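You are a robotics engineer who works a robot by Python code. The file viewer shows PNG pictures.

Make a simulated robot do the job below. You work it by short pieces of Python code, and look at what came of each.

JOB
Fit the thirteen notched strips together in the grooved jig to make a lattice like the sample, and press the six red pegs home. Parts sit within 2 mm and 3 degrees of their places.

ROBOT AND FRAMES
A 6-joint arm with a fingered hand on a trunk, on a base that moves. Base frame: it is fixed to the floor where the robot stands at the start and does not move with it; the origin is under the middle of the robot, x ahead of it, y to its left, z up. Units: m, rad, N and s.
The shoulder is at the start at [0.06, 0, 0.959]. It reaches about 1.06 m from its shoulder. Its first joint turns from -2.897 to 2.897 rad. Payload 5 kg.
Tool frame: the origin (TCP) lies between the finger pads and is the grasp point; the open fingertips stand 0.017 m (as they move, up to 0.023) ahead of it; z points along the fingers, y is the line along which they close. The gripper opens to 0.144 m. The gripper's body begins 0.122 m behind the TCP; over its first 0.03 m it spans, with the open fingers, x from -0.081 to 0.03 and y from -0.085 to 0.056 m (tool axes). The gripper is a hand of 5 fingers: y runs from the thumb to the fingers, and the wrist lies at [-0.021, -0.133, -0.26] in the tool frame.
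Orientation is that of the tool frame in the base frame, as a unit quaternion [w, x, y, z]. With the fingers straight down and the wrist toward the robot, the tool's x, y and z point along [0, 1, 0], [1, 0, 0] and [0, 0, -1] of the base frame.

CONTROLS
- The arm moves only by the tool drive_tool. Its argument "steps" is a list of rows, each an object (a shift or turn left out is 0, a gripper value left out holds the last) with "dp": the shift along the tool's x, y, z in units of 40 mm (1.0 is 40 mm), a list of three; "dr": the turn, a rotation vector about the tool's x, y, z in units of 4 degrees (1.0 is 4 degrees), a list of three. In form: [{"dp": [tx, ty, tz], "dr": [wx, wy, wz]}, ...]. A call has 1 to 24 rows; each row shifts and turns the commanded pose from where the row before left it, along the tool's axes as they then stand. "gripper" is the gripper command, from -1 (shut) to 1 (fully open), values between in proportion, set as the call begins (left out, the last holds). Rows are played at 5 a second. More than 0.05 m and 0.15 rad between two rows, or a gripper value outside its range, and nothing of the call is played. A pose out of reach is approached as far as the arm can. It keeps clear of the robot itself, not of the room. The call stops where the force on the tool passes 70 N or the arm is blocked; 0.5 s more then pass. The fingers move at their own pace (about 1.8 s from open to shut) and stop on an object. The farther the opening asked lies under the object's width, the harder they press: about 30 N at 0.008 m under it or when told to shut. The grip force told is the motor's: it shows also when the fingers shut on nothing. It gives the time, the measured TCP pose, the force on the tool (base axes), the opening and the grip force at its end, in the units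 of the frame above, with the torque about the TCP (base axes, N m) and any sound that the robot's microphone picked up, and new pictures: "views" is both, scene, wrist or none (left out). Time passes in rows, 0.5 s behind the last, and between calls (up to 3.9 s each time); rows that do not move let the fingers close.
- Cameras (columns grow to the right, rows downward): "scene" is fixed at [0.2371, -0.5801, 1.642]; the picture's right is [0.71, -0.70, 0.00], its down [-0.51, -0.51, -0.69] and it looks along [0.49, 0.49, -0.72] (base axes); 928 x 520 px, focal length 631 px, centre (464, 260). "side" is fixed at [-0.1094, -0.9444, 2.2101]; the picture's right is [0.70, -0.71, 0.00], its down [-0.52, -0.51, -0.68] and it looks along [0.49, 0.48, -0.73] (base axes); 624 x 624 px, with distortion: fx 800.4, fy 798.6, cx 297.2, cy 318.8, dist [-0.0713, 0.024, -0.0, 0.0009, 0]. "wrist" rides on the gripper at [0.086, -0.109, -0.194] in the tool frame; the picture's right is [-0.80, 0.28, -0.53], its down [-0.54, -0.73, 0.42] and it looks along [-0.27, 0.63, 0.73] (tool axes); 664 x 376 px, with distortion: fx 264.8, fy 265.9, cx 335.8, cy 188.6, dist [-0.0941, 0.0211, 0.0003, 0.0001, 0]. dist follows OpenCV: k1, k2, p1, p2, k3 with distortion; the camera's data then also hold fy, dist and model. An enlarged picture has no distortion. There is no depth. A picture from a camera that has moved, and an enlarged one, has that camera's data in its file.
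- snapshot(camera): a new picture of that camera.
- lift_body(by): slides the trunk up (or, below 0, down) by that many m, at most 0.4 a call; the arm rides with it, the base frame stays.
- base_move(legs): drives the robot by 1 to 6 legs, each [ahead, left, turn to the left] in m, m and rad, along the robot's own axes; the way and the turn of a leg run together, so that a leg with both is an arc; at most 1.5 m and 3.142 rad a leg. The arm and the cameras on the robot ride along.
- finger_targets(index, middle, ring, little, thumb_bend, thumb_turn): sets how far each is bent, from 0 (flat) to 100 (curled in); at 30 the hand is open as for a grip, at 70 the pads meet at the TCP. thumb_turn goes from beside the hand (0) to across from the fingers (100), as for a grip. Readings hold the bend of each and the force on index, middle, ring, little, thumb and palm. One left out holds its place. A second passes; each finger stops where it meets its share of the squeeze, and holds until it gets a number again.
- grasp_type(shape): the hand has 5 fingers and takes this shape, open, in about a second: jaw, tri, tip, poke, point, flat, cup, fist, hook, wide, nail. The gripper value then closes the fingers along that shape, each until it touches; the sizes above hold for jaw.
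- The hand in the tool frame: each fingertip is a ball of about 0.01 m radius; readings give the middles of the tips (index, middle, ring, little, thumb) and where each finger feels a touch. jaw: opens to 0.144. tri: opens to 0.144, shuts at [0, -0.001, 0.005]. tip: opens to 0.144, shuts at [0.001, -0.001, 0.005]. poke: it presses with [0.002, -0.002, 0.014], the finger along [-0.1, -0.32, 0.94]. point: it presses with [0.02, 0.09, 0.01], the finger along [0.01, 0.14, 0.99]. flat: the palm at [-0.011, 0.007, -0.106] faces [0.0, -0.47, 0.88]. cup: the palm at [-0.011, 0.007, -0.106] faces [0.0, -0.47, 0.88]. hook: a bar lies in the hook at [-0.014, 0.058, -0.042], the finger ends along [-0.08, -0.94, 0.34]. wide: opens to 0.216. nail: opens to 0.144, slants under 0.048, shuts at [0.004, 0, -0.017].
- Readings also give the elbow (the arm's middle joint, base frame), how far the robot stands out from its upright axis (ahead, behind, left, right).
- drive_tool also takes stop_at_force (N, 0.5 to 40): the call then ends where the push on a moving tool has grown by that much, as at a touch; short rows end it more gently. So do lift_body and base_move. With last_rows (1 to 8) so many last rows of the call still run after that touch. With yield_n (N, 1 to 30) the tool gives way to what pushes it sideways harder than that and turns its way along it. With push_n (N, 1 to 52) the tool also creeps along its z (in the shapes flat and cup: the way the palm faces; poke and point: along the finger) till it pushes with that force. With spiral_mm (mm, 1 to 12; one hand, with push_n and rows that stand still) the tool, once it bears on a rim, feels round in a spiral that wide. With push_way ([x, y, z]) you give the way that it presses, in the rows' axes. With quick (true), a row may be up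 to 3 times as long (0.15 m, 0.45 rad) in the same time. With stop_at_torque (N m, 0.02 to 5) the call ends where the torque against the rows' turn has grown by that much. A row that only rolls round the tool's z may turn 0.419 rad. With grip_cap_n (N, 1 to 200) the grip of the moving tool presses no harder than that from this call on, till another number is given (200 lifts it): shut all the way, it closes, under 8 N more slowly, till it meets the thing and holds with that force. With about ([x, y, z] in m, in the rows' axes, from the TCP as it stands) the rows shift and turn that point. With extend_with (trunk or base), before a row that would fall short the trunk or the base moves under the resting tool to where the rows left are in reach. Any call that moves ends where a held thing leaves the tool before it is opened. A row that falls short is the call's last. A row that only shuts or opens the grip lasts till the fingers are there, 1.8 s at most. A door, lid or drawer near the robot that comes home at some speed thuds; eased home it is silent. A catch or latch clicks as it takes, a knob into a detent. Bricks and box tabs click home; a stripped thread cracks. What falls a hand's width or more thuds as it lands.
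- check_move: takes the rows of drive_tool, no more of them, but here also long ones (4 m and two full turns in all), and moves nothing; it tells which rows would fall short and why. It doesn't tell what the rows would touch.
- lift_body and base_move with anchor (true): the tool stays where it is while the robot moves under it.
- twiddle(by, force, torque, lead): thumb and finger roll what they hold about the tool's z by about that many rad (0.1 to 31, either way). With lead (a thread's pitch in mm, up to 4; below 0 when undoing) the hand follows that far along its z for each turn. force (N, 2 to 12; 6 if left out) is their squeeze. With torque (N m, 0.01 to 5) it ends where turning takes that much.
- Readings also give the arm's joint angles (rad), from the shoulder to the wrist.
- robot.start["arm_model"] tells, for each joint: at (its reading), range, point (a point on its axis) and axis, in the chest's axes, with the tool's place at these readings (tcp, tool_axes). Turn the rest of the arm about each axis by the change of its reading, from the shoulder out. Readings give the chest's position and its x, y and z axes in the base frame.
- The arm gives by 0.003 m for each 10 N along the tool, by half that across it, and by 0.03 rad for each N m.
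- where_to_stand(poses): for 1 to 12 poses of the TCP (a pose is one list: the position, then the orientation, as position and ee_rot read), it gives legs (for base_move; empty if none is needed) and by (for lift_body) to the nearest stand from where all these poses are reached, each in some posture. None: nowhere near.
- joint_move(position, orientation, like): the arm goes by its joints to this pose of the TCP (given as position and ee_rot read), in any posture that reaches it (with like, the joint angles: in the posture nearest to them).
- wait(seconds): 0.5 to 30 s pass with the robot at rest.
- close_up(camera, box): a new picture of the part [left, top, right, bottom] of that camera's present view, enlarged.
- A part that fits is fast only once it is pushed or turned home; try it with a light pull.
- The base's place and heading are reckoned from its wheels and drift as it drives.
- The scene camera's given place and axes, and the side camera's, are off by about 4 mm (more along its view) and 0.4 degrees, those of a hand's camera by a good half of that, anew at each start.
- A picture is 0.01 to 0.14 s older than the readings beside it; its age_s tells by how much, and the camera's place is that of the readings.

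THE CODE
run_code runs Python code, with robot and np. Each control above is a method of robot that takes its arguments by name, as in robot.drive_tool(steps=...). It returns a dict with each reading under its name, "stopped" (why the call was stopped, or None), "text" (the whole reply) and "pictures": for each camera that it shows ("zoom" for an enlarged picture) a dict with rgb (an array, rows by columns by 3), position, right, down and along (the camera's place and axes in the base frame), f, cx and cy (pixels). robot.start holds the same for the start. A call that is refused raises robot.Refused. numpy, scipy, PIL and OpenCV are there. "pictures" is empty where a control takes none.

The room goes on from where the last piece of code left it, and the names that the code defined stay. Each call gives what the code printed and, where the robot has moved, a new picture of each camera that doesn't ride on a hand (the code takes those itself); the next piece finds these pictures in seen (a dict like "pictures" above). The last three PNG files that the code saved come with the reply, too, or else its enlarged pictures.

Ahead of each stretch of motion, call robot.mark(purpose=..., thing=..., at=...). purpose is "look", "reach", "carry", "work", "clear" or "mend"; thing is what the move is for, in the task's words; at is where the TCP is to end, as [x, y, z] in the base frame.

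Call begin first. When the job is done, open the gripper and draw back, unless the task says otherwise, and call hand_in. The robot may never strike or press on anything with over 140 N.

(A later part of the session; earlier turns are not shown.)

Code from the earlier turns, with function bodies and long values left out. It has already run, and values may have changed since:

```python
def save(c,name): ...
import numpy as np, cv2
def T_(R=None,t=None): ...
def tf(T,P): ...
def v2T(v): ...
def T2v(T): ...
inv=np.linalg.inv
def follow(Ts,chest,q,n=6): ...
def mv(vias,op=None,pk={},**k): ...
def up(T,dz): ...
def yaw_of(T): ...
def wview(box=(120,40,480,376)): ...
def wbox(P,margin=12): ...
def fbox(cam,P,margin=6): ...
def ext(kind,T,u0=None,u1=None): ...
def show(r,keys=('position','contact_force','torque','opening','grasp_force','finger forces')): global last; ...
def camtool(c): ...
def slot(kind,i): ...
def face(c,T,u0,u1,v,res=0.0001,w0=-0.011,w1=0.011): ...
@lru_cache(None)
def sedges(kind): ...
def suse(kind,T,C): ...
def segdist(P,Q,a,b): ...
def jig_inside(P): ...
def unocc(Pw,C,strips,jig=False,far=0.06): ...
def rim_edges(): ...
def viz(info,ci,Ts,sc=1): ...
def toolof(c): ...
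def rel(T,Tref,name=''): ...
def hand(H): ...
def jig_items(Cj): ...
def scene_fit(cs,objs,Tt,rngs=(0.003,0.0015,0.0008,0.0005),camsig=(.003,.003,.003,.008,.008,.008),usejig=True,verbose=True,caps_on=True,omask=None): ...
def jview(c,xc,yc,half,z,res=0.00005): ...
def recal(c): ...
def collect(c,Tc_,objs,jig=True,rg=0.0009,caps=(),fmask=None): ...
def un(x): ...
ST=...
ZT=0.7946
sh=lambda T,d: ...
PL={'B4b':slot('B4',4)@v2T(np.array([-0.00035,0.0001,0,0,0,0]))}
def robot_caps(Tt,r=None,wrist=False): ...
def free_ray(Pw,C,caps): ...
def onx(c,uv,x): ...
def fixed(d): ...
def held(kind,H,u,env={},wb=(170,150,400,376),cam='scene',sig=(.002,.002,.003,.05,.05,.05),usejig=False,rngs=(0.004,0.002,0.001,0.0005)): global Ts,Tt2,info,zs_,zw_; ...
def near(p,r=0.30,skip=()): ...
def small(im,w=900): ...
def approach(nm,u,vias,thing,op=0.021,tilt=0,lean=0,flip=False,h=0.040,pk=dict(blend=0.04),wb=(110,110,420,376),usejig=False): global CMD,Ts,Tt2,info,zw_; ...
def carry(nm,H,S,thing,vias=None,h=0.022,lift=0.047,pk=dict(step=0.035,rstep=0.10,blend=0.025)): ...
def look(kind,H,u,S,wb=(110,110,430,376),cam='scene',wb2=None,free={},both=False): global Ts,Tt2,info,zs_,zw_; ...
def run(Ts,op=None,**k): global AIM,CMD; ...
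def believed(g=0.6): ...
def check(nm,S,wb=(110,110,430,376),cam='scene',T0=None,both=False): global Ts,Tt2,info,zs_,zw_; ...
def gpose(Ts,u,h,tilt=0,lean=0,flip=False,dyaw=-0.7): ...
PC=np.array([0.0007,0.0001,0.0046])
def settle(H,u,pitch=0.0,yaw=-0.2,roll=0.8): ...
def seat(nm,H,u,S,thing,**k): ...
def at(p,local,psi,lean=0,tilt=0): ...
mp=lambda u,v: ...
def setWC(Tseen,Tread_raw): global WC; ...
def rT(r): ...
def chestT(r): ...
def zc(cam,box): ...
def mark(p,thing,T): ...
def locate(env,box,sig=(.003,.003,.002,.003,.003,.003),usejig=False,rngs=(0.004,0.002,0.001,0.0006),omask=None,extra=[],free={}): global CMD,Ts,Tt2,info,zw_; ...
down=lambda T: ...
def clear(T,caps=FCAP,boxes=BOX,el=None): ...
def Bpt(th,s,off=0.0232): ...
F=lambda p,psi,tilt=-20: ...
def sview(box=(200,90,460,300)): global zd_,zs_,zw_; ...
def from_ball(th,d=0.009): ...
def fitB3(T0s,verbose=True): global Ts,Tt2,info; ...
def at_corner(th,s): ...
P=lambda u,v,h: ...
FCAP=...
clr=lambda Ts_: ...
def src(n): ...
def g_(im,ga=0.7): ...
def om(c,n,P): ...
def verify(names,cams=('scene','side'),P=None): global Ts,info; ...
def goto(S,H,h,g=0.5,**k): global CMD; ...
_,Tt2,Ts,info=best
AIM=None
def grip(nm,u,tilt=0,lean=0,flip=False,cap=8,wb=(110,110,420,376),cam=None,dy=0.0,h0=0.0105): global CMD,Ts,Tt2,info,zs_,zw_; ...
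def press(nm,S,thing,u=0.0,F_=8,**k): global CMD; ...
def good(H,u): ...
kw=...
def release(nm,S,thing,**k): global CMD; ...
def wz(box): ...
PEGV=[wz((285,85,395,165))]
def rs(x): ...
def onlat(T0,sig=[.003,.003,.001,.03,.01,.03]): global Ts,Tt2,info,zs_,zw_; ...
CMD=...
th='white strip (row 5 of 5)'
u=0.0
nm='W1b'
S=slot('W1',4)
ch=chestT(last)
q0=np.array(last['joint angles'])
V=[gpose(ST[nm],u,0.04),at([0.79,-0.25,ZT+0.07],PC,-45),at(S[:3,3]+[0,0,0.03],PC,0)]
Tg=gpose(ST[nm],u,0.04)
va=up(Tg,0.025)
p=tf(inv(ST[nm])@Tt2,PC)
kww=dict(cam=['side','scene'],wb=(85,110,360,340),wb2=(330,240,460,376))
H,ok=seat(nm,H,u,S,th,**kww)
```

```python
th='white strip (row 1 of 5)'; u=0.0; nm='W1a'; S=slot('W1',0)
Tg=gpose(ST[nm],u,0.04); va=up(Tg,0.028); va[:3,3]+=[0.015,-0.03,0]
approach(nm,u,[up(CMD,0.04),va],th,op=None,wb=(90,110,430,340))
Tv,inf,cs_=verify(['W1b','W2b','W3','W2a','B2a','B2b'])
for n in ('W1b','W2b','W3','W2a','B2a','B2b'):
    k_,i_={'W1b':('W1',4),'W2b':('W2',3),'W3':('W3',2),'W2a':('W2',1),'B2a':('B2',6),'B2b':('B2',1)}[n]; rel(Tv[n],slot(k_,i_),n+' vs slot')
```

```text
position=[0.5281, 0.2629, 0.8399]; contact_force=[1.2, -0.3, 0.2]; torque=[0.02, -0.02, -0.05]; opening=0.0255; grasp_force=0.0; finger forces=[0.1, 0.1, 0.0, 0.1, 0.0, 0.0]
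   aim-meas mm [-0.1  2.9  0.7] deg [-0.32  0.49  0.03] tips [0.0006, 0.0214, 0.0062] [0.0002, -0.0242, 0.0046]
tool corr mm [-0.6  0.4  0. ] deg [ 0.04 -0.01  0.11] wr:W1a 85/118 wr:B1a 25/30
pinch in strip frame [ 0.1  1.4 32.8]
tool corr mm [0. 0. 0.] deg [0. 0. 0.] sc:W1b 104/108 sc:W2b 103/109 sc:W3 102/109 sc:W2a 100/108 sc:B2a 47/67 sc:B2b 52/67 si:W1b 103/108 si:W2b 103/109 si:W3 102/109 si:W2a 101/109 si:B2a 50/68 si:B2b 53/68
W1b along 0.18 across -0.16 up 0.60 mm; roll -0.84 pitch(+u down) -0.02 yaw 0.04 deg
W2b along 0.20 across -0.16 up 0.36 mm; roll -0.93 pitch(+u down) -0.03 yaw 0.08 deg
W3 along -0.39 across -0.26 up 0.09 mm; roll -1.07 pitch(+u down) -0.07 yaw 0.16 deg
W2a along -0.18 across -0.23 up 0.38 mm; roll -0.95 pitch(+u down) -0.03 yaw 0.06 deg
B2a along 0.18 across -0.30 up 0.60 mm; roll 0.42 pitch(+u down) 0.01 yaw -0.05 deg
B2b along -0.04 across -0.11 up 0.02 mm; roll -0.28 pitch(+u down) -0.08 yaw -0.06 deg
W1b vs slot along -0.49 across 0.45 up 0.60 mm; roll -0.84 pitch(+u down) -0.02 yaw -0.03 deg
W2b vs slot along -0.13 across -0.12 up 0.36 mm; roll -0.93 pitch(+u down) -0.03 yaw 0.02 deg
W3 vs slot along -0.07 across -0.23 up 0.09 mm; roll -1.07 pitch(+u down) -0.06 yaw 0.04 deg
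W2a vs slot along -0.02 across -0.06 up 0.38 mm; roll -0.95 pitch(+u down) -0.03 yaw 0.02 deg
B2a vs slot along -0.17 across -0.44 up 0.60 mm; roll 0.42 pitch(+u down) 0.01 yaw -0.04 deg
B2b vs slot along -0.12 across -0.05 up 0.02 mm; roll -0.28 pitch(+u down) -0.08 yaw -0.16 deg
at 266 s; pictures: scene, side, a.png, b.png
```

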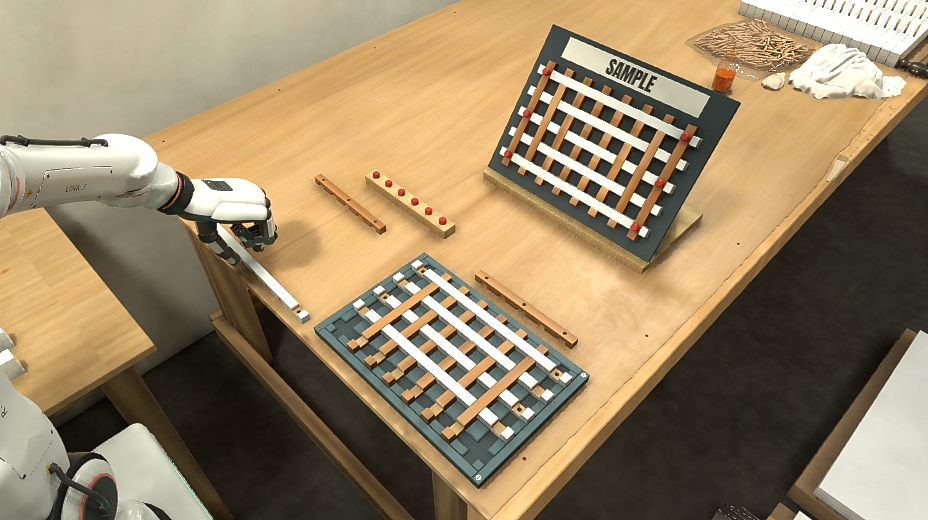

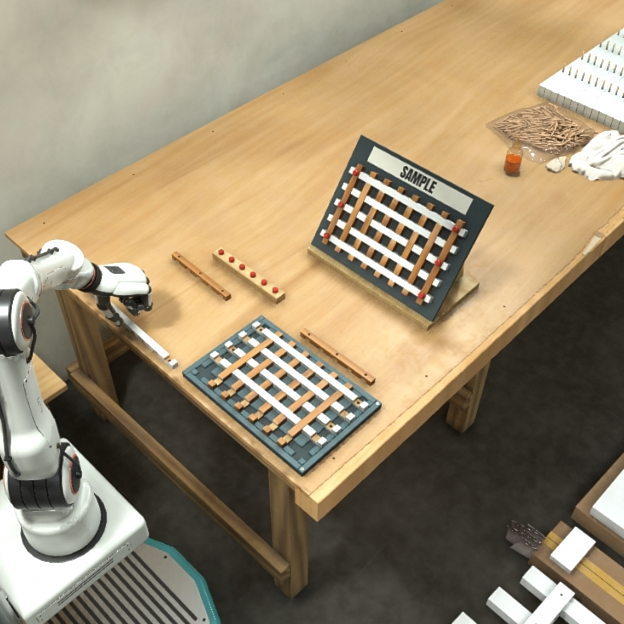

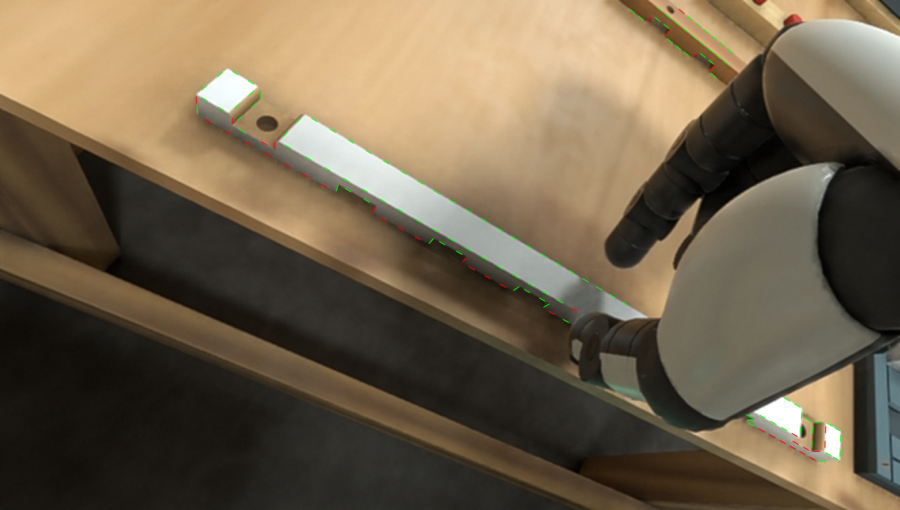

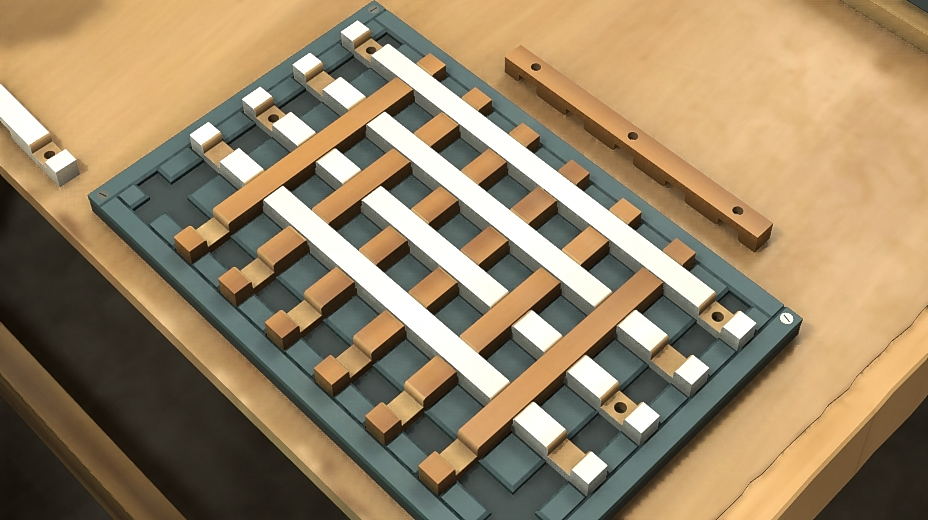

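```python
for n in ('W1b','W2b','W3','W2a','B2a','B2b'):
    k_,i_={'W1b':('W1',4),'W2b':('W2',3),'W3':('W3',2),'W2a':('W2',1),'B2a':('B2',6),'B2b':('B2',1)}[n]; S_=slot(k_,i_); v=T2v(inv(S_)@Tv[n]); PL[n]=S_@v2T(np.array([v[0]*0.7,v[1]*0.5,0,0,0,v[5]*0.7]))
H=grip(nm,u,cam='scene',wb=(90,110,430,340),dy=0.0007)
if good(H,u) and min(last['finger forces'][0],last['finger forces'][4])>5:
    H=settle(H,u,pitch=0.0,yaw=-0.8,roll=0.0)
    r=carry(nm,H,S,th,lift=0.058,h=0.025)
    H=look(nm[:2],H,u,S,both=True,**kww)
```

```text
STOP: stopped in row 7: the force on the tool changed by as much as was asked; the commanded pos; position=[0.5313, 0.2609, 0.813]; contact_force=[-0.3, -0.1, 0.0]; torque=[-0.03, -0.03, -0.02]; opening=0.0255; grasp_force=0.0; finger forces=[0.5, 0.0, 0.0, 0.0, 0.0, 0.0]
    touch : [[0.0034, 0.0259, 0.018], None, None, None, None]
   aim-meas mm [1.7 0.3 3.3] deg [ 0.08  0.08 -0.13] tips [0.0006, 0.0214, 0.0062] [0.0002, -0.0242, 0.0046]
pinch height 13.8
position=[0.5312, 0.2608, 0.8129]; contact_force=[0.9, 0.2, 2.4]; torque=[0.01, -0.06, 0.0]; opening=0.0118; grasp_force=8.3; finger forces=[10.2, 0.0, 0.0, 0.0, 7.1, 0.0]
    mean force : [1.16, 0.05, 3.2]
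    touch : [[0.0022, 0.0092, 0.0093], None, None, None, [0.0004, -0.0087, 0.0038]]
   aim-meas mm [ 0.1  0.1 -0.1] deg [ 0.24 -0.09 -0.  ] tips [0.0006, 0.0164, 0.0061] [-0.0001, -0.0179, 0.0038]
tool corr mm [0.6 0.4 0.1] deg [ 0.02  0.06 -0.07] wr:B1a 18/18 wr:h 90/116 sc:h 83/87
moved along -0.26 across -0.17 up 0.34 mm; roll -0.06 pitch(+u down) 0.05 yaw 0.54 deg
in hand [ 1.5  -1.2  10.6   0.08 -0.12 -1.23] top at the pinch [ 1.52 -1.21  2.7 ]
position=[0.5587, -0.1363, 0.8466]; contact_force=[-0.4, -0.8, -0.7]; torque=[0.0, -0.02, -0.01]; opening=0.0117; grasp_force=8.0; finger forces=[7.1, 0.0, 0.0, 0.0, 7.2, 0.0]
    touch : [[0.0018, 0.0071, 0.0057], None, None, None, [-0.0007, -0.0083, 0.004]]
   aim-meas mm [ 1.5  2.5 -3.3] deg [ 0.16  0.16 -0.22] tips [0.0007, 0.0145, 0.006] [-0.0001, -0.0179, 0.0038]
tool corr mm [0.6 0.7 1.4] deg [ 0.09 -0.    0.03] wr:B4b 36/55 wr:B4a 8/14 wr:W3 24/39 wr:B3b 18/48 wr:W2b 16/31 wr:W2a 34/57 wr:B2a 25/38 wr:B2b 16/18 wr:W1b 8/24 wr:B1b 7/31 wr:h 124/133 wr:jig 17/61 si:h 78/80 sc:h 72/76
in hand [ 1.4  -1.4  10.5   0.63 -0.13 -1.22] top at the pinch [ 1.38 -1.26  2.6 ]
to slot: along 0.07 across 0.08 up 21.24 mm; roll 0.49 pitch(+u down) 0.16 yaw 0.21 deg
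at 274 s; pictures: scene, side, a.png, b.png
```

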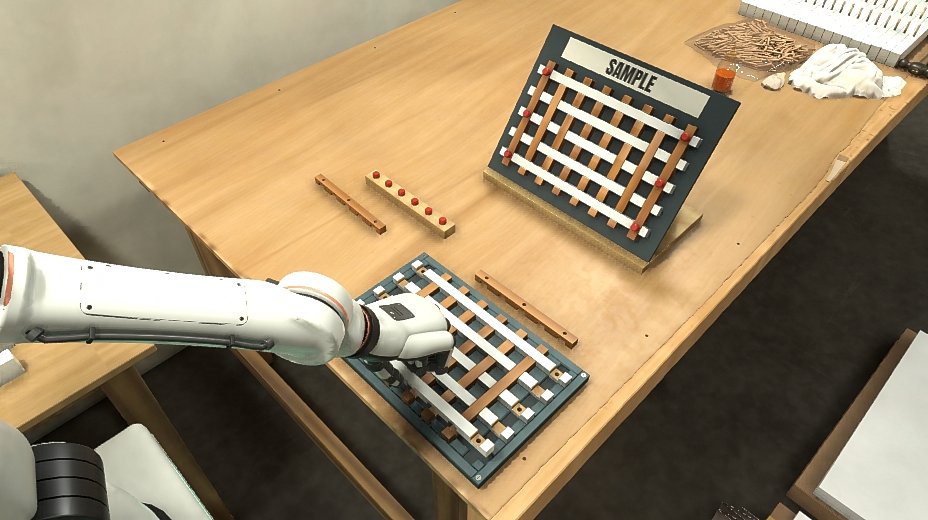

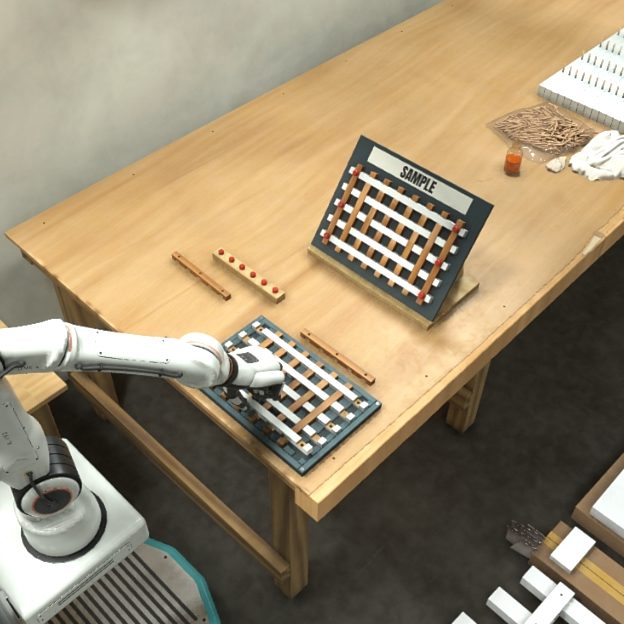

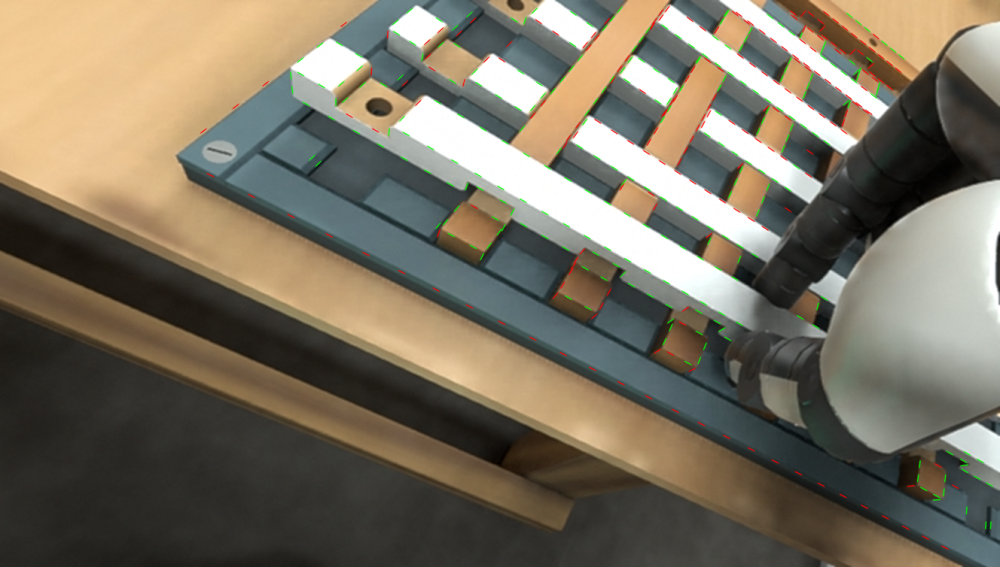

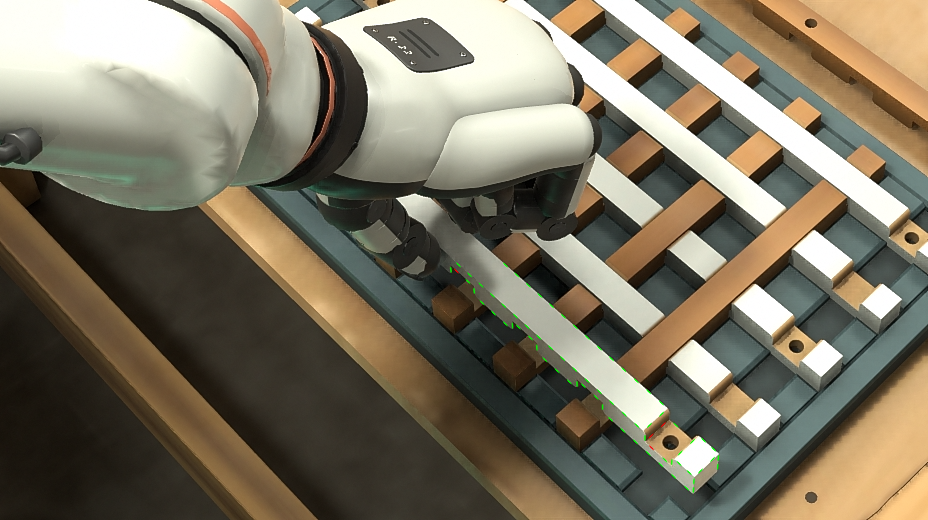

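```python
def believed(g=0.6):
    if AIM is None: return Tt2.copy()
    e=T2v(inv(AIM)@Tt2); print('   seen-aim mm',np.round(e[:3]*1e3,1),'deg',np.round(np.degrees(e[3:]),2)); gg=np.full(6,g); gg[2]=0.92; return AIM@v2T(e*gg)
H,ok=seat(nm,H,u,S,th,**kww); print(ok)
```

```text
seen-aim mm [0.2 0.  3.9] deg [-0.14 -0.03  0.21]
position=[0.5599, -0.1349, 0.8346]; contact_force=[-0.3, 0.4, -0.2]; torque=[-0.01, 0.01, -0.03]; opening=0.0118; grasp_force=7.9; finger forces=[6.8, 0.0, 0.1, 0.1, 7.5, 0.0]
    touch : [[0.0011, 0.0069, 0.0056], None, None, None, [-0.0002, -0.0103, 0.0044]]
   aim-meas mm [ 0.2  1.3 -0.7] deg [ 0.01 -0.19  0.2 ] tips [0.0007, 0.0145, 0.006] [-0.0001, -0.0179, 0.0038]
tool corr mm [ 0.4 -0.2 -0.3] deg [ 0.01 -0.    0.08] wr:B4b 37/57 wr:B4a 7/13 wr:W3 28/35 wr:B3b 19/46 wr:W2b 23/28 wr:W2a 49/54 wr:B2a 24/35 wr:B2b 18/20 wr:W1b 18/21 wr:B1b 9/24 wr:h 117/126 wr:jig 15/68 si:h 77/80 sc:h 73/76
in hand [ 1.3  -1.4  10.5   0.5  -2.71 -1.16] top at the pinch [ 1.67 -1.38  2.62]
to slot: along 0.62 across -0.71 up 10.80 mm; roll 0.08 pitch(+u down) 2.39 yaw 0.14 deg
   seen-aim mm [ 0.7  0.8 -0.3] deg [ 0.19  0.18 -0.2 ]
position=[0.5604, -0.137, 0.8292]; contact_force=[-0.5, 1.9, -0.2]; torque=[0.0, -0.02, -0.03]; opening=0.0118; grasp_force=7.8; finger forces=[8.1, 0.1, 0.0, 0.0, 7.5, 0.0]
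    touch : [[0.0021, 0.008, 0.0068], None, None, None, [0.0003, -0.0083, 0.0048]]
   aim-meas mm [1.9 0.9 0.6] deg [0.48 0.11 0.15] tips [0.0007, 0.0145, 0.006] [-0.0001, -0.0179, 0.0038]
tool corr mm [0.8 1.3 0.9] deg [-0.05  0.01  0.04] wr:B4b 37/57 wr:B4a 9/14 wr:W3 18/37 wr:B3b 18/43 wr:W2b 12/28 wr:W2a 49/55 wr:B2a 25/35 wr:B2b 11/21 wr:W1b 10/21 wr:B1b 12/22 wr:h 96/108 wr:jig 20/76 si:h 50/53 sc:h 47/49
in hand [ 1.5  -1.4  10.7   0.35 -1.41 -0.83] top at the pinch [ 1.7  -1.37  2.77]
to slot: along -0.40 across -0.51 up 4.64 mm; roll -0.37 pitch(+u down) -1.39 yaw -0.15 deg
position=[0.5599, -0.1368, 0.8288]; contact_force=[0.2, -0.5, 0.8]; torque=[0.02, -0.01, 0.02]; opening=0.0218; grasp_force=0.1; finger forces=[0.1, 0.0, 0.0, 0.0, 1.9, 0.1]
    mean force : [-0.07, 0.2, 1.57]
    touch : [None, None, None, None, [0.0058, -0.024, 0.0175]]
   aim-meas mm [ 1.1  1.9 -0.6] deg [ 0.27  0.22 -0.03] tips [0.0005, 0.018, 0.0056] [0.0017, -0.0197, 0.0033]
tool corr mm [0.9 1.1 1.2] deg [-0.08  0.03  0.08] wr:B4b 33/50 wr:B4a 10/14 wr:W3 18/36 wr:B3b 19/45 wr:W2b 18/28 wr:W2a 39/48 wr:B2a 26/37 wr:B2b 5/10 wr:W1b 19/21 wr:B1b 12/21 wr:h 53/57 wr:jig 18/48 si:h 52/53 sc:h 46/48
W1a to slot: along -0.17 across -0.48 up -0.26 mm; roll -0.85 pitch(+u down) 0.04 yaw 0.03 deg
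True
at 278 s; pictures: scene, side, a.png
```

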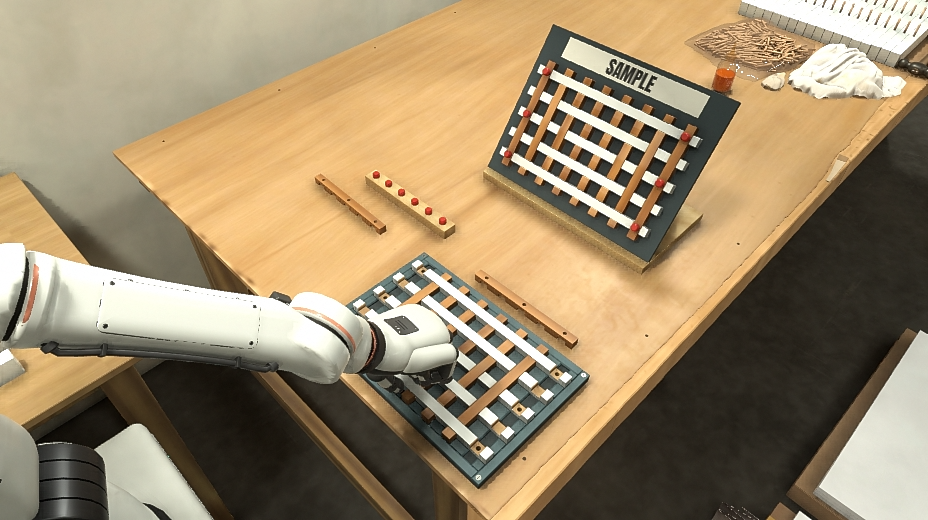

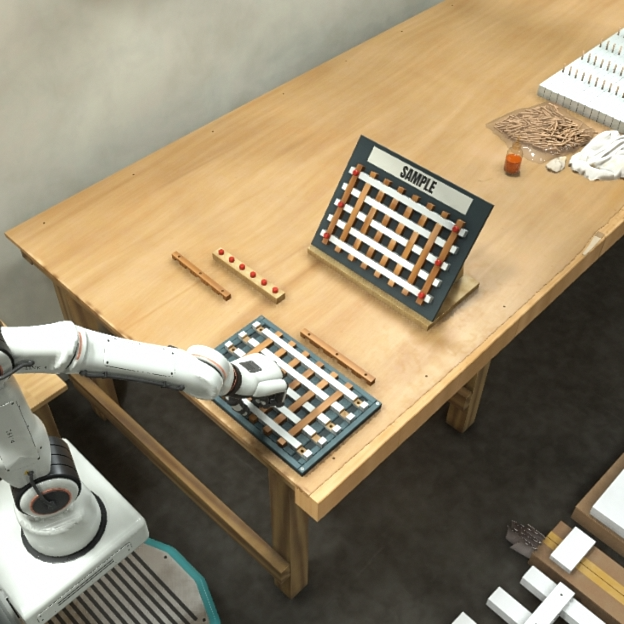

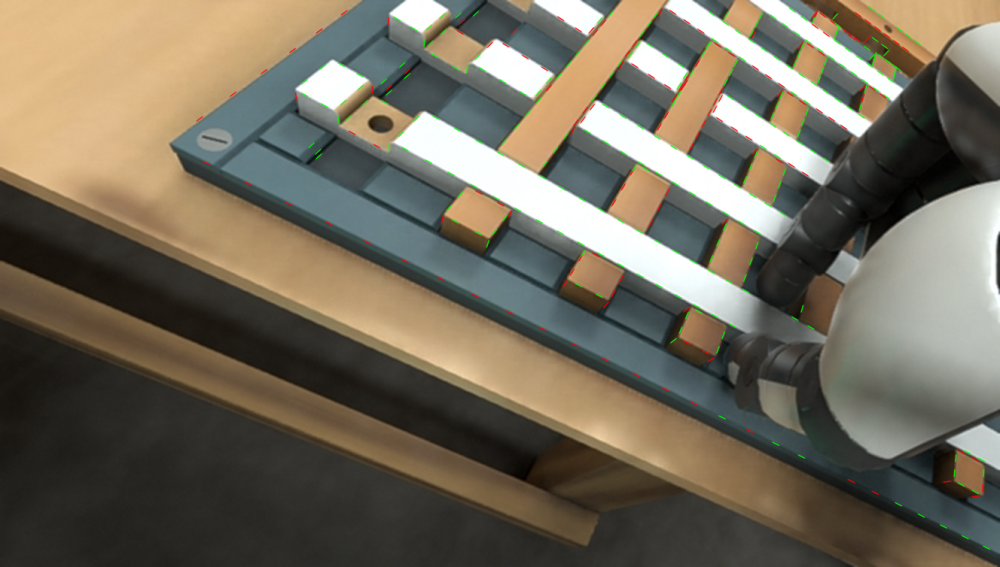

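```python
th='holed brown strip (col. 1 of 8)'; u=-0.022; nm='B1b'; S=slot('B1',0)
Tg=gpose(ST[nm],u,0.045)@T_(None,[0,0.002,0]); va=up(Tg,0.025); va[:3,3]+=[-0.03,0.005,0]
mark('reach',th,gpose(ST[nm],u,0.0143))
r=mv([up(CMD,0.04),va,Tg],op=0.0205,pk=dict(blend=0.03))
locate({**PL,nm:ST[nm]},(90,110,430,376),sig=(.002,.002,.002,.003,.003,.003),usejig=True,free={nm:('B1',ST[nm],[.001,.001,0,0,0,.005],False)}); CMD=Tt2.copy()
rel(Ts[nm],ST[nm],nm); print('pinch in strip frame',np.round(tf(inv(Ts[nm])@Tt2,PC)*1e3,1), last['fingertips'][0],last['fingertips'][4])
PEGV.append(wz((150,0,330,130))); save(PEGV[-1]['rgb'],'c.png')
```

```text
position=[0.8104, -0.1801, 0.8443]; contact_force=[1.0, 0.7, 0.0]; torque=[-0.04, -0.01, 0.0]; opening=0.0195; grasp_force=0.0; finger forces=[0.0, 0.1, 0.0, 0.1, 0.0, 0.1]
   aim-meas mm [1.3 0.2 0.1] deg [ 0.08  0.08 -0.07] tips [0.0015, 0.0201, 0.0055] [-0.0003, -0.021, 0.0041]
tool corr mm [ 1.2 -0.8 -0.1] deg [-0.21 -0.05 -0.01] wr:B4b 14/25 wr:B4a 14/20 wr:B3a 8/14 wr:B3b 17/26 wr:W2b 30/35 wr:B2a 14/16 wr:B2b 5/11 wr:W1b 80/81 wr:B1b 45/52 wr:jig 9/49
B1b along 0.37 across 0.24 up 0.00 mm; roll 0.00 pitch(+u down) 0.00 yaw 0.05 deg
pinch in strip frame [-22.9  -2.8  36.7] [0.0015, 0.0201, 0.0055] [-0.0003, -0.021, 0.0041]
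at 281 s; pictures: scene, side, a.png, c.png
```

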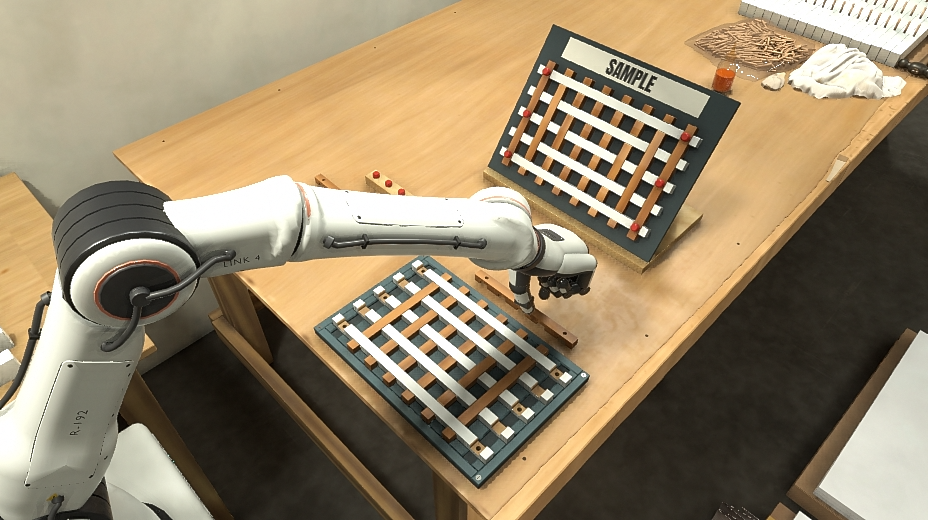

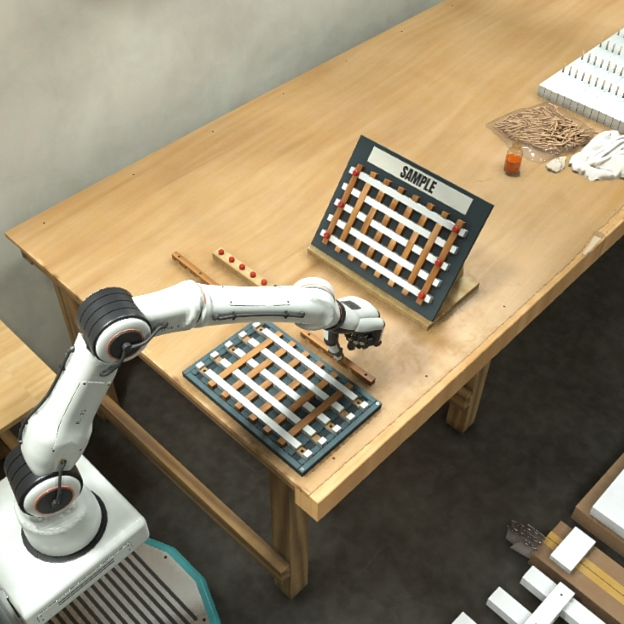

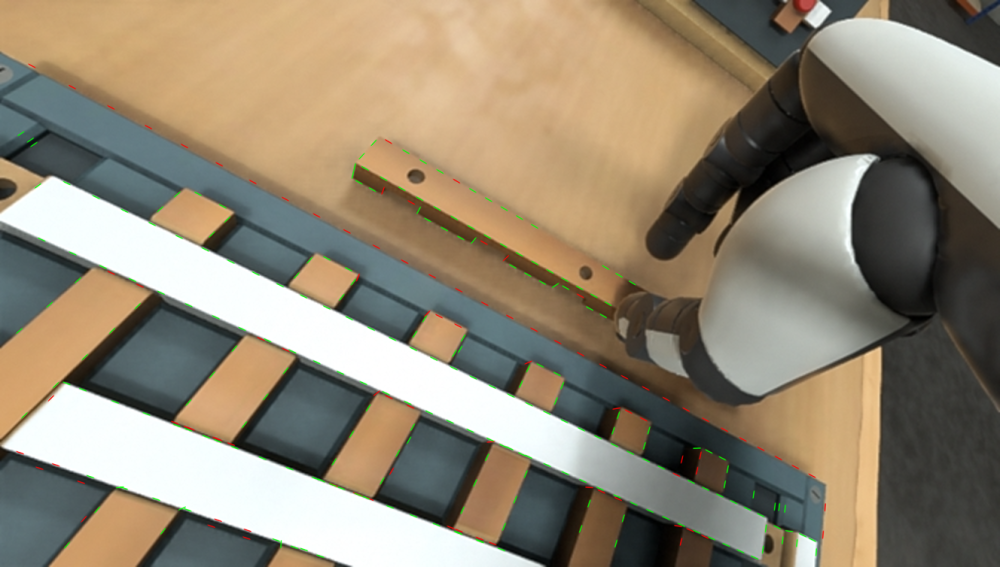

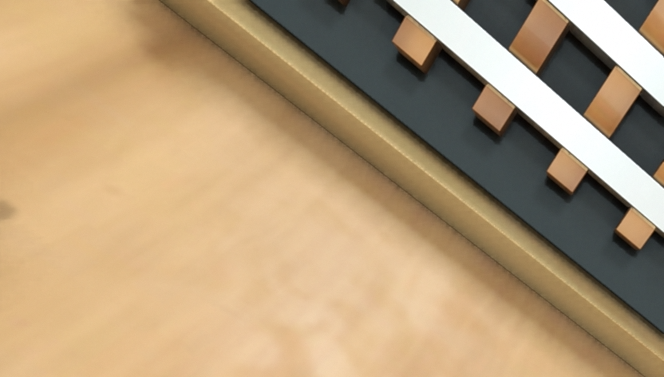

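```python
PEGV.pop(); ST[nm]=ST[nm]@v2T([0.0002,0.0002,0,0,0,0])
def near(p,r=0.30,skip=()): return {n:T for n,T in {**ST,**PL}.items() if n not in skip and np.linalg.norm(T[:2,3]-p[:2])<(r if n in ST else 0.2)}
H=grip(nm,u,cam='scene',wb=(90,110,430,376),dy=0.0013)
if good(H,u) and min(last['finger forces'][0],last['finger forces'][4])>5:
    H=settle(H,u,pitch=-1.2,yaw=-1.0,roll=0.0)
    r=carry(nm,H,S,th,lift=0.058,h=0.027,pk=dict(step=0.03,rstep=0.09,blend=0.02))
    H=look(nm[:2],H,u,S,both=True,**kw)
```

```text
STOP: stopped in row 8: the force on the tool changed by as much as was asked; the commanded pos; position=[0.8076, -0.1792, 0.8126]; contact_force=[-0.6, 0.1, 0.3]; torque=[-0.03, -0.06, 0.03]; opening=0.0198; grasp_force=0.1; finger forces=[0.7, 0.0, 0.0, 0.1, 0.1, 0.0]
    touch : [[0.0051, 0.0219, 0.0181], None, None, None, None]
   aim-meas mm [0.7 2.1 2.9] deg [ 0.    0.   -0.07] tips [0.0015, 0.0201, 0.0055] [-0.0003, -0.021, 0.0041]
pinch height 13.4
position=[0.8079, -0.1796, 0.8122]; contact_force=[-0.7, -0.4, 3.9]; torque=[0.0, -0.02, -0.03]; opening=0.0129; grasp_force=7.7; finger forces=[11.8, 0.0, 0.0, 0.0, 8.0, 0.1]
    mean force : [0.08, -0.53, 4.25]
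    touch : [[0.0031, 0.0116, 0.0096], None, None, None, [0.0008, -0.0076, 0.0042]]
   aim-meas mm [ 0.4 -0.3 -0.4] deg [0.08 0.08 0.  ] tips [0.0017, 0.0146, 0.0056] [0.0002, -0.0173, 0.0044]
tool corr mm [0.9 0.6 0.3] deg [-0.15 -0.2  -0.01] wr:B4b 14/20 wr:B4a 14/19 wr:B3a 9/13 wr:B3b 15/23 wr:W2b 30/30 wr:B2b 5/11 wr:W1b 78/78 wr:h 47/57 sc:h 36/39
moved along 0.19 across 0.17 up 0.14 mm; roll -0.14 pitch(+u down) -0.10 yaw 1.44 deg
in hand [23.5  -1.8  10.1   0.02  0.3  -2.23] top at the pinch [ 1.48 -0.98  2.28]
position=[0.6242, -0.2894, 0.8503]; contact_force=[0.4, 0.7, -0.7]; torque=[-0.03, 0.0, 0.02]; opening=0.013; grasp_force=8.5; finger forces=[7.3, 0.1, 0.0, 0.0, 7.3, 0.0]
    touch : [[0.0005, 0.0065, 0.005], None, None, None, [0.0016, -0.0076, 0.0036]]
   aim-meas mm [ 0.8 -1.4 -1.1] deg [ 0.01  0.4  -0.01] tips [0.0013, 0.0147, 0.0058] [0.0002, -0.0173, 0.0044]
tool corr mm [ 1.1 -0.9  0.5] deg [-0.42  0.17  0.03] wr:B4a 8/12 wr:W3 21/28 wr:B3a 44/53 wr:W2b 21/35 wr:W2a 5/17 wr:B2b 42/56 wr:W1b 34/39 wr:W1a 13/14 wr:h 46/58 wr:jig 10/49 si:h 43/43 sc:h 29/35
in hand [23.6  -1.3  11.7   0.66 -1.49 -1.83] top at the pinch [ 1.82 -0.51  3.21]
to slot: along -0.25 across 0.57 up 25.34 mm; roll 0.25 pitch(+u down) 0.66 yaw 0.82 deg
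at 290 s; pictures: scene, side, a.png, b.png
```

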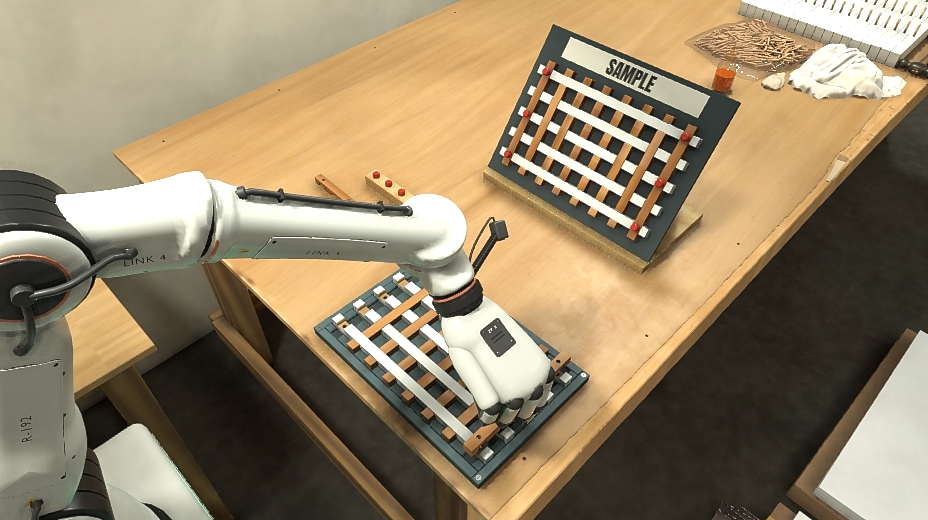

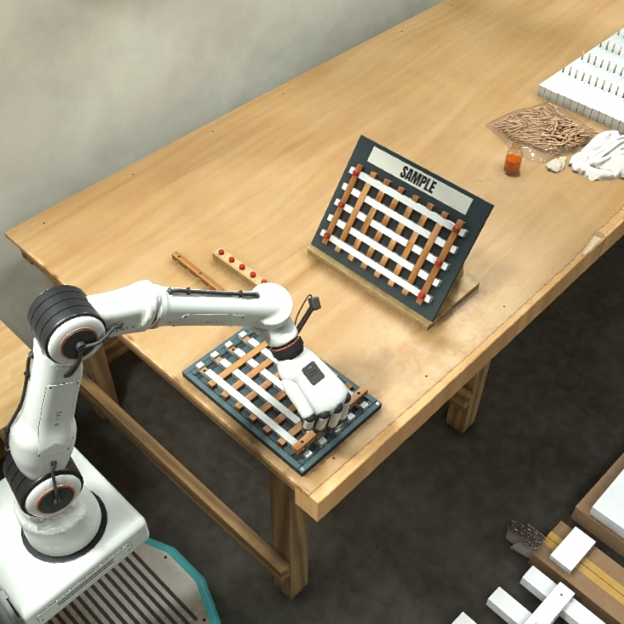

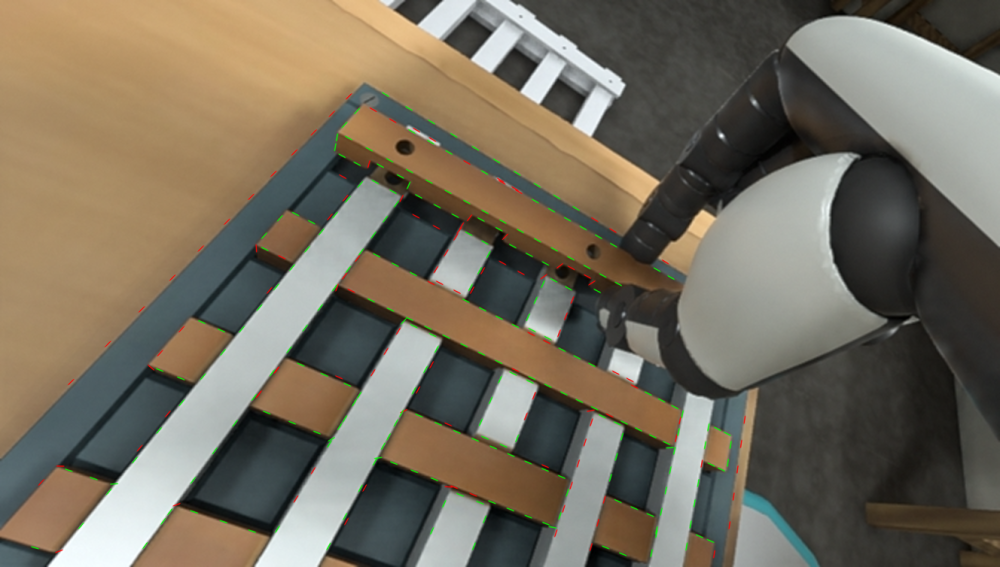

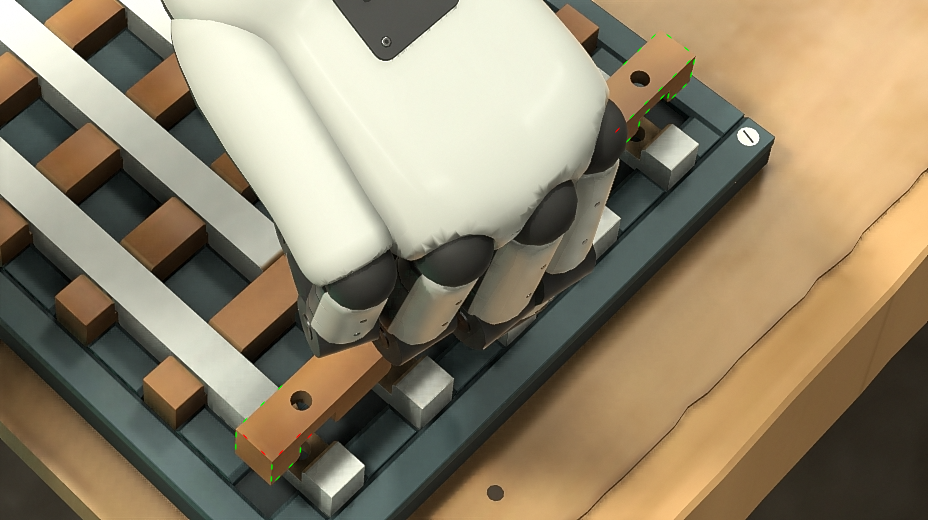

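```python
H,ok=seat(nm,H,u,S,th,**kw); print(ok)
```

```text
seen-aim mm [-0.5 -0.7  0.5] deg [-0.41 -0.37 -0.  ]
position=[0.6233, -0.2884, 0.8364]; contact_force=[1.2, -0.5, -0.6]; torque=[-0.01, 0.01, 0.0]; opening=0.013; grasp_force=8.2; finger forces=[7.4, 0.1, 0.0, 0.1, 7.4, 0.0]
    touch : [[0.0009, 0.007, 0.0049], None, None, None, [0.0007, -0.007, 0.0043]]
   aim-meas mm [ 1.3 -1.   0.6] deg [-0.31  0.58  0.36] tips [0.0013, 0.0147, 0.0058] [0.0002, -0.0173, 0.0044]
tool corr mm [ 1.2 -1.5  0.7] deg [-0.22  0.17  0.08] wr:B4a 6/9 wr:W3 25/32 wr:B3a 41/50 wr:W2b 25/36 wr:W2a 8/16 wr:B2b 40/51 wr:W1b 36/41 wr:W1a 13/13 wr:h 42/57 wr:jig 5/41 si:h 41/41 sc:h 33/35
in hand [23.8  -1.3  11.3   0.37 -1.22 -1.54] top at the pinch [ 1.99 -0.7   2.98]
to slot: along -0.36 across 0.04 up 10.86 mm; roll -0.26 pitch(+u down) 0.12 yaw 0.07 deg
   seen-aim mm [-0.5  0.2 -0.2] deg [ 0.03 -0.39 -0.36]
STOP: stopped in row 4: the force on the tool changed by as much as was asked; the commanded pos; position=[0.6243, -0.2892, 0.8294]; contact_force=[0.5, 0.0, 0.0]; torque=[-0.05, 0.02, 0.01]; opening=0.0136; grasp_force=7.9; finger forces=[8.4, 0.0, 0.0, 0.0, 7.6, 0.1]
    touch : [[0.0007, 0.0085, 0.006], None, None, None, [0.0018, -0.008, 0.0035]]
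   aim-meas mm [ 0.1 -1.5  0.3] deg [-0.14 -0.04 -0.39] tips [0.0013, 0.0147, 0.0058] [0.0007, -0.0163, 0.004]
tool corr mm [ 0.7 -2.7  0.3] deg [-0.37  0.23  0.07] wr:B4a 6/8 wr:W3 20/34 wr:B3a 36/49 wr:W2b 22/38 wr:W2a 9/16 wr:B2b 33/51 wr:W1b 39/43 wr:W1a 13/13 wr:h 34/39 wr:jig 3/39 si:h 31/31 sc:h 23/28
in hand [23.6  -1.5  11.2   0.29 -1.92 -1.68] top at the pinch [ 1.86 -0.81  2.62]
to slot: along -0.28 across 0.21 up 4.61 mm; roll -0.08 pitch(+u down) 0.45 yaw -0.22 deg
position=[0.6246, -0.289, 0.8295]; contact_force=[0.3, -0.7, 0.1]; torque=[0.05, -0.02, 0.03]; opening=0.0256; grasp_force=0.0; finger forces=[0.4, 0.0, 0.1, 0.0, 0.1, 0.1]
    mean force : [0.25, 0.16, 0.24]
    touch : [[0.0034, 0.0242, 0.018], None, None, None, None]
   aim-meas mm [-0.3 -1.5 -0. ] deg [-0.15  0.21 -0.03] tips [-0.0002, 0.0235, 0.0065] [-0.0003, -0.024, 0.0042]
tool corr mm [ 0.8 -2.7  0.2] deg [-0.5   0.21  0.07] wr:B4a 6/8 wr:W3 25/36 wr:B3a 36/49 wr:W2b 25/40 wr:W2a 9/17 wr:B2b 34/51 wr:W1b 40/45 wr:W1a 13/13 wr:h 19/28 wr:jig 10/34 si:h 25/26 sc:h 22/22
B1b to slot: along -0.10 across 0.08 up -0.03 mm; roll 0.38 pitch(+u down) -0.15 yaw -0.18 deg
True
at 295 s; pictures: scene, side, a.png
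```

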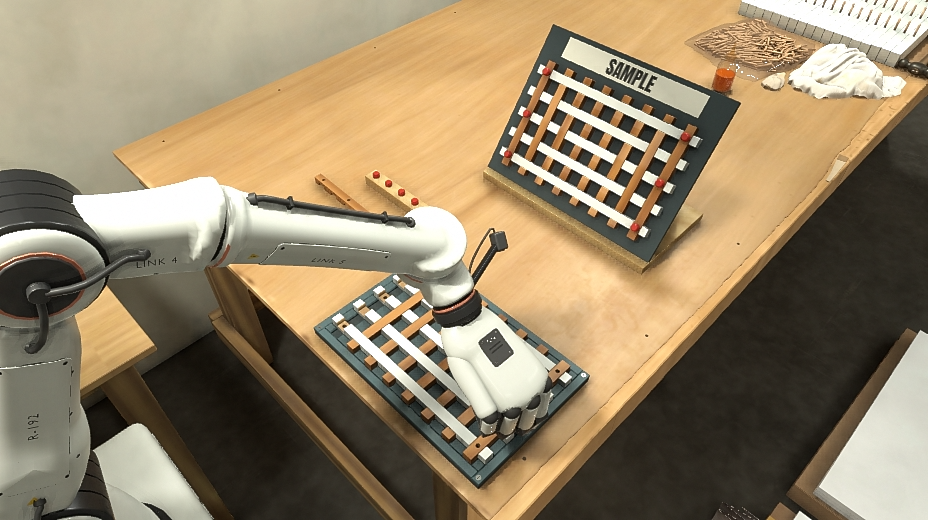

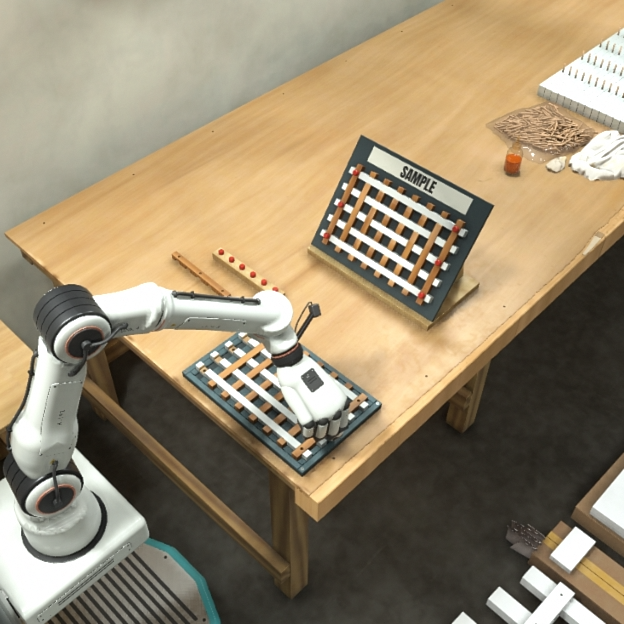

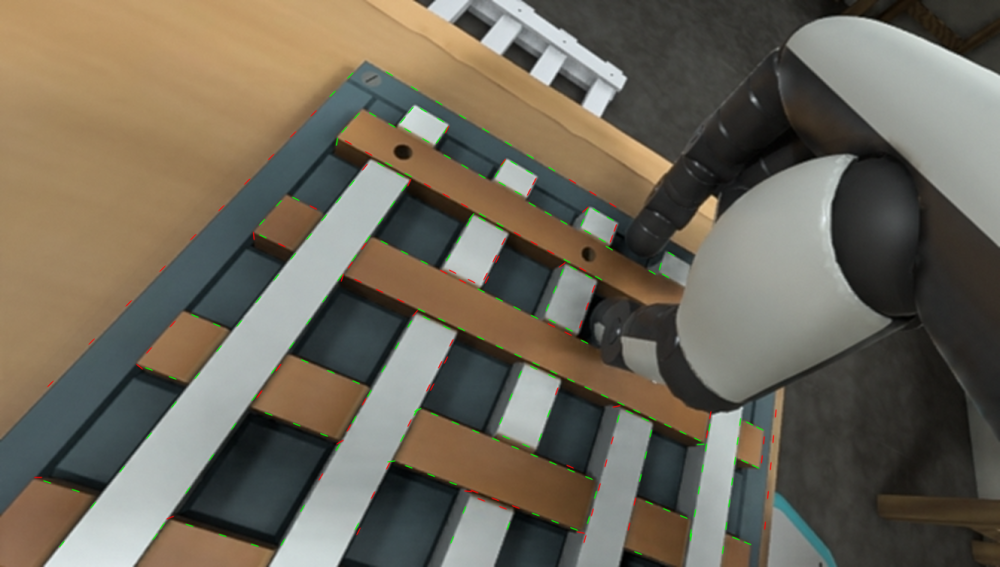

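```python
th='holed brown strip (col. 8 of 8)'; u=-0.022; nm='B1a'; S=slot('B1',7)
Tg=gpose(ST[nm],u,0.04); va=up(Tg,0.028); va[:3,3]+=[-0.012,-0.03,0]
approach(nm,u,[up(CMD,0.04),va],th,op=None,wb=(90,110,430,340))
p=tf(inv(ST[nm])@Tt2,PC)
PEGV.append(wz((290,120,400,200))); save(PEGV[-1]['rgb'],'c.png')
if abs(p[1])<0.005 and abs(p[0]-u)<0.005:
    H=grip(nm,u,cam='scene',wb=(90,110,430,340),dy=0.0003)
    PEGV.append(wz((290,110,400,190))); save(PEGV[-1]['rgb'],'b.png')
```

```text
position=[0.7589, 0.2501, 0.8424]; contact_force=[-0.3, -0.9, -0.4]; torque=[0.01, 0.05, 0.02]; opening=0.0261; grasp_force=0.1; finger forces=[0.0, 0.0, 0.0, 0.0, 0.0, 0.1]
   aim-meas mm [2.2 3.7 3.2] deg [-0.34 -0.64  0.22] tips [0.001, 0.0219, 0.0059] [-0.0003, -0.024, 0.0042]
tool corr mm [1.1 0.2 0.8] deg [0.04 0.02 0.01] wr:B1a 44/55
pinch in strip frame [-23.    1.9  34.9]
STOP: stopped in row 7: the force on the tool changed by as much as was asked; the commanded pos; position=[0.7637, 0.2499, 0.8119]; contact_force=[-0.9, 0.8, 1.1]; torque=[-0.01, -0.01, 0.01]; opening=0.026; grasp_force=0.1; finger forces=[1.5, 0.0, 0.0, 0.1, 0.0, 0.0]
    touch : [[0.0043, 0.0252, 0.018], None, None, None, None]
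   aim-meas mm [ 2.3 -0.8  2.2] deg [0.25 0.24 0.06] tips [-0.0007, 0.0215, 0.0054] [-0.0003, -0.024, 0.0042]
pinch height 12.7
position=[0.7632, 0.2502, 0.8118]; contact_force=[-0.8, -0.8, 5.4]; torque=[0.01, -0.02, -0.01]; opening=0.0122; grasp_force=8.1; finger forces=[11.5, 0.1, 0.0, 0.1, 9.7, 0.0]
    mean force : [-0.19, -0.22, 3.65]
    touch : [[0.0017, 0.0095, 0.0093], None, None, None, [0.0021, -0.0114, 0.0065]]
   aim-meas mm [-0.3  0.5 -0.1] deg [ 0. -0. -0.] tips [0.0014, 0.0148, 0.0055] [0.0001, -0.0178, 0.0038]
tool corr mm [0.  0.6 0.2] deg [0.03 0.02 0.05] wr:h 51/55 sc:h 43/43
moved along 0.07 across 1.14 up 0.10 mm; roll -0.36 pitch(+u down) 0.00 yaw 1.64 deg
in hand [23.6  -3.2   9.5  -0.11  0.24 -2.26] top at the pinch [ 1.57 -2.35  1.73]
at 304 s; pictures: scene, side, c.png, a.png, b.png
```

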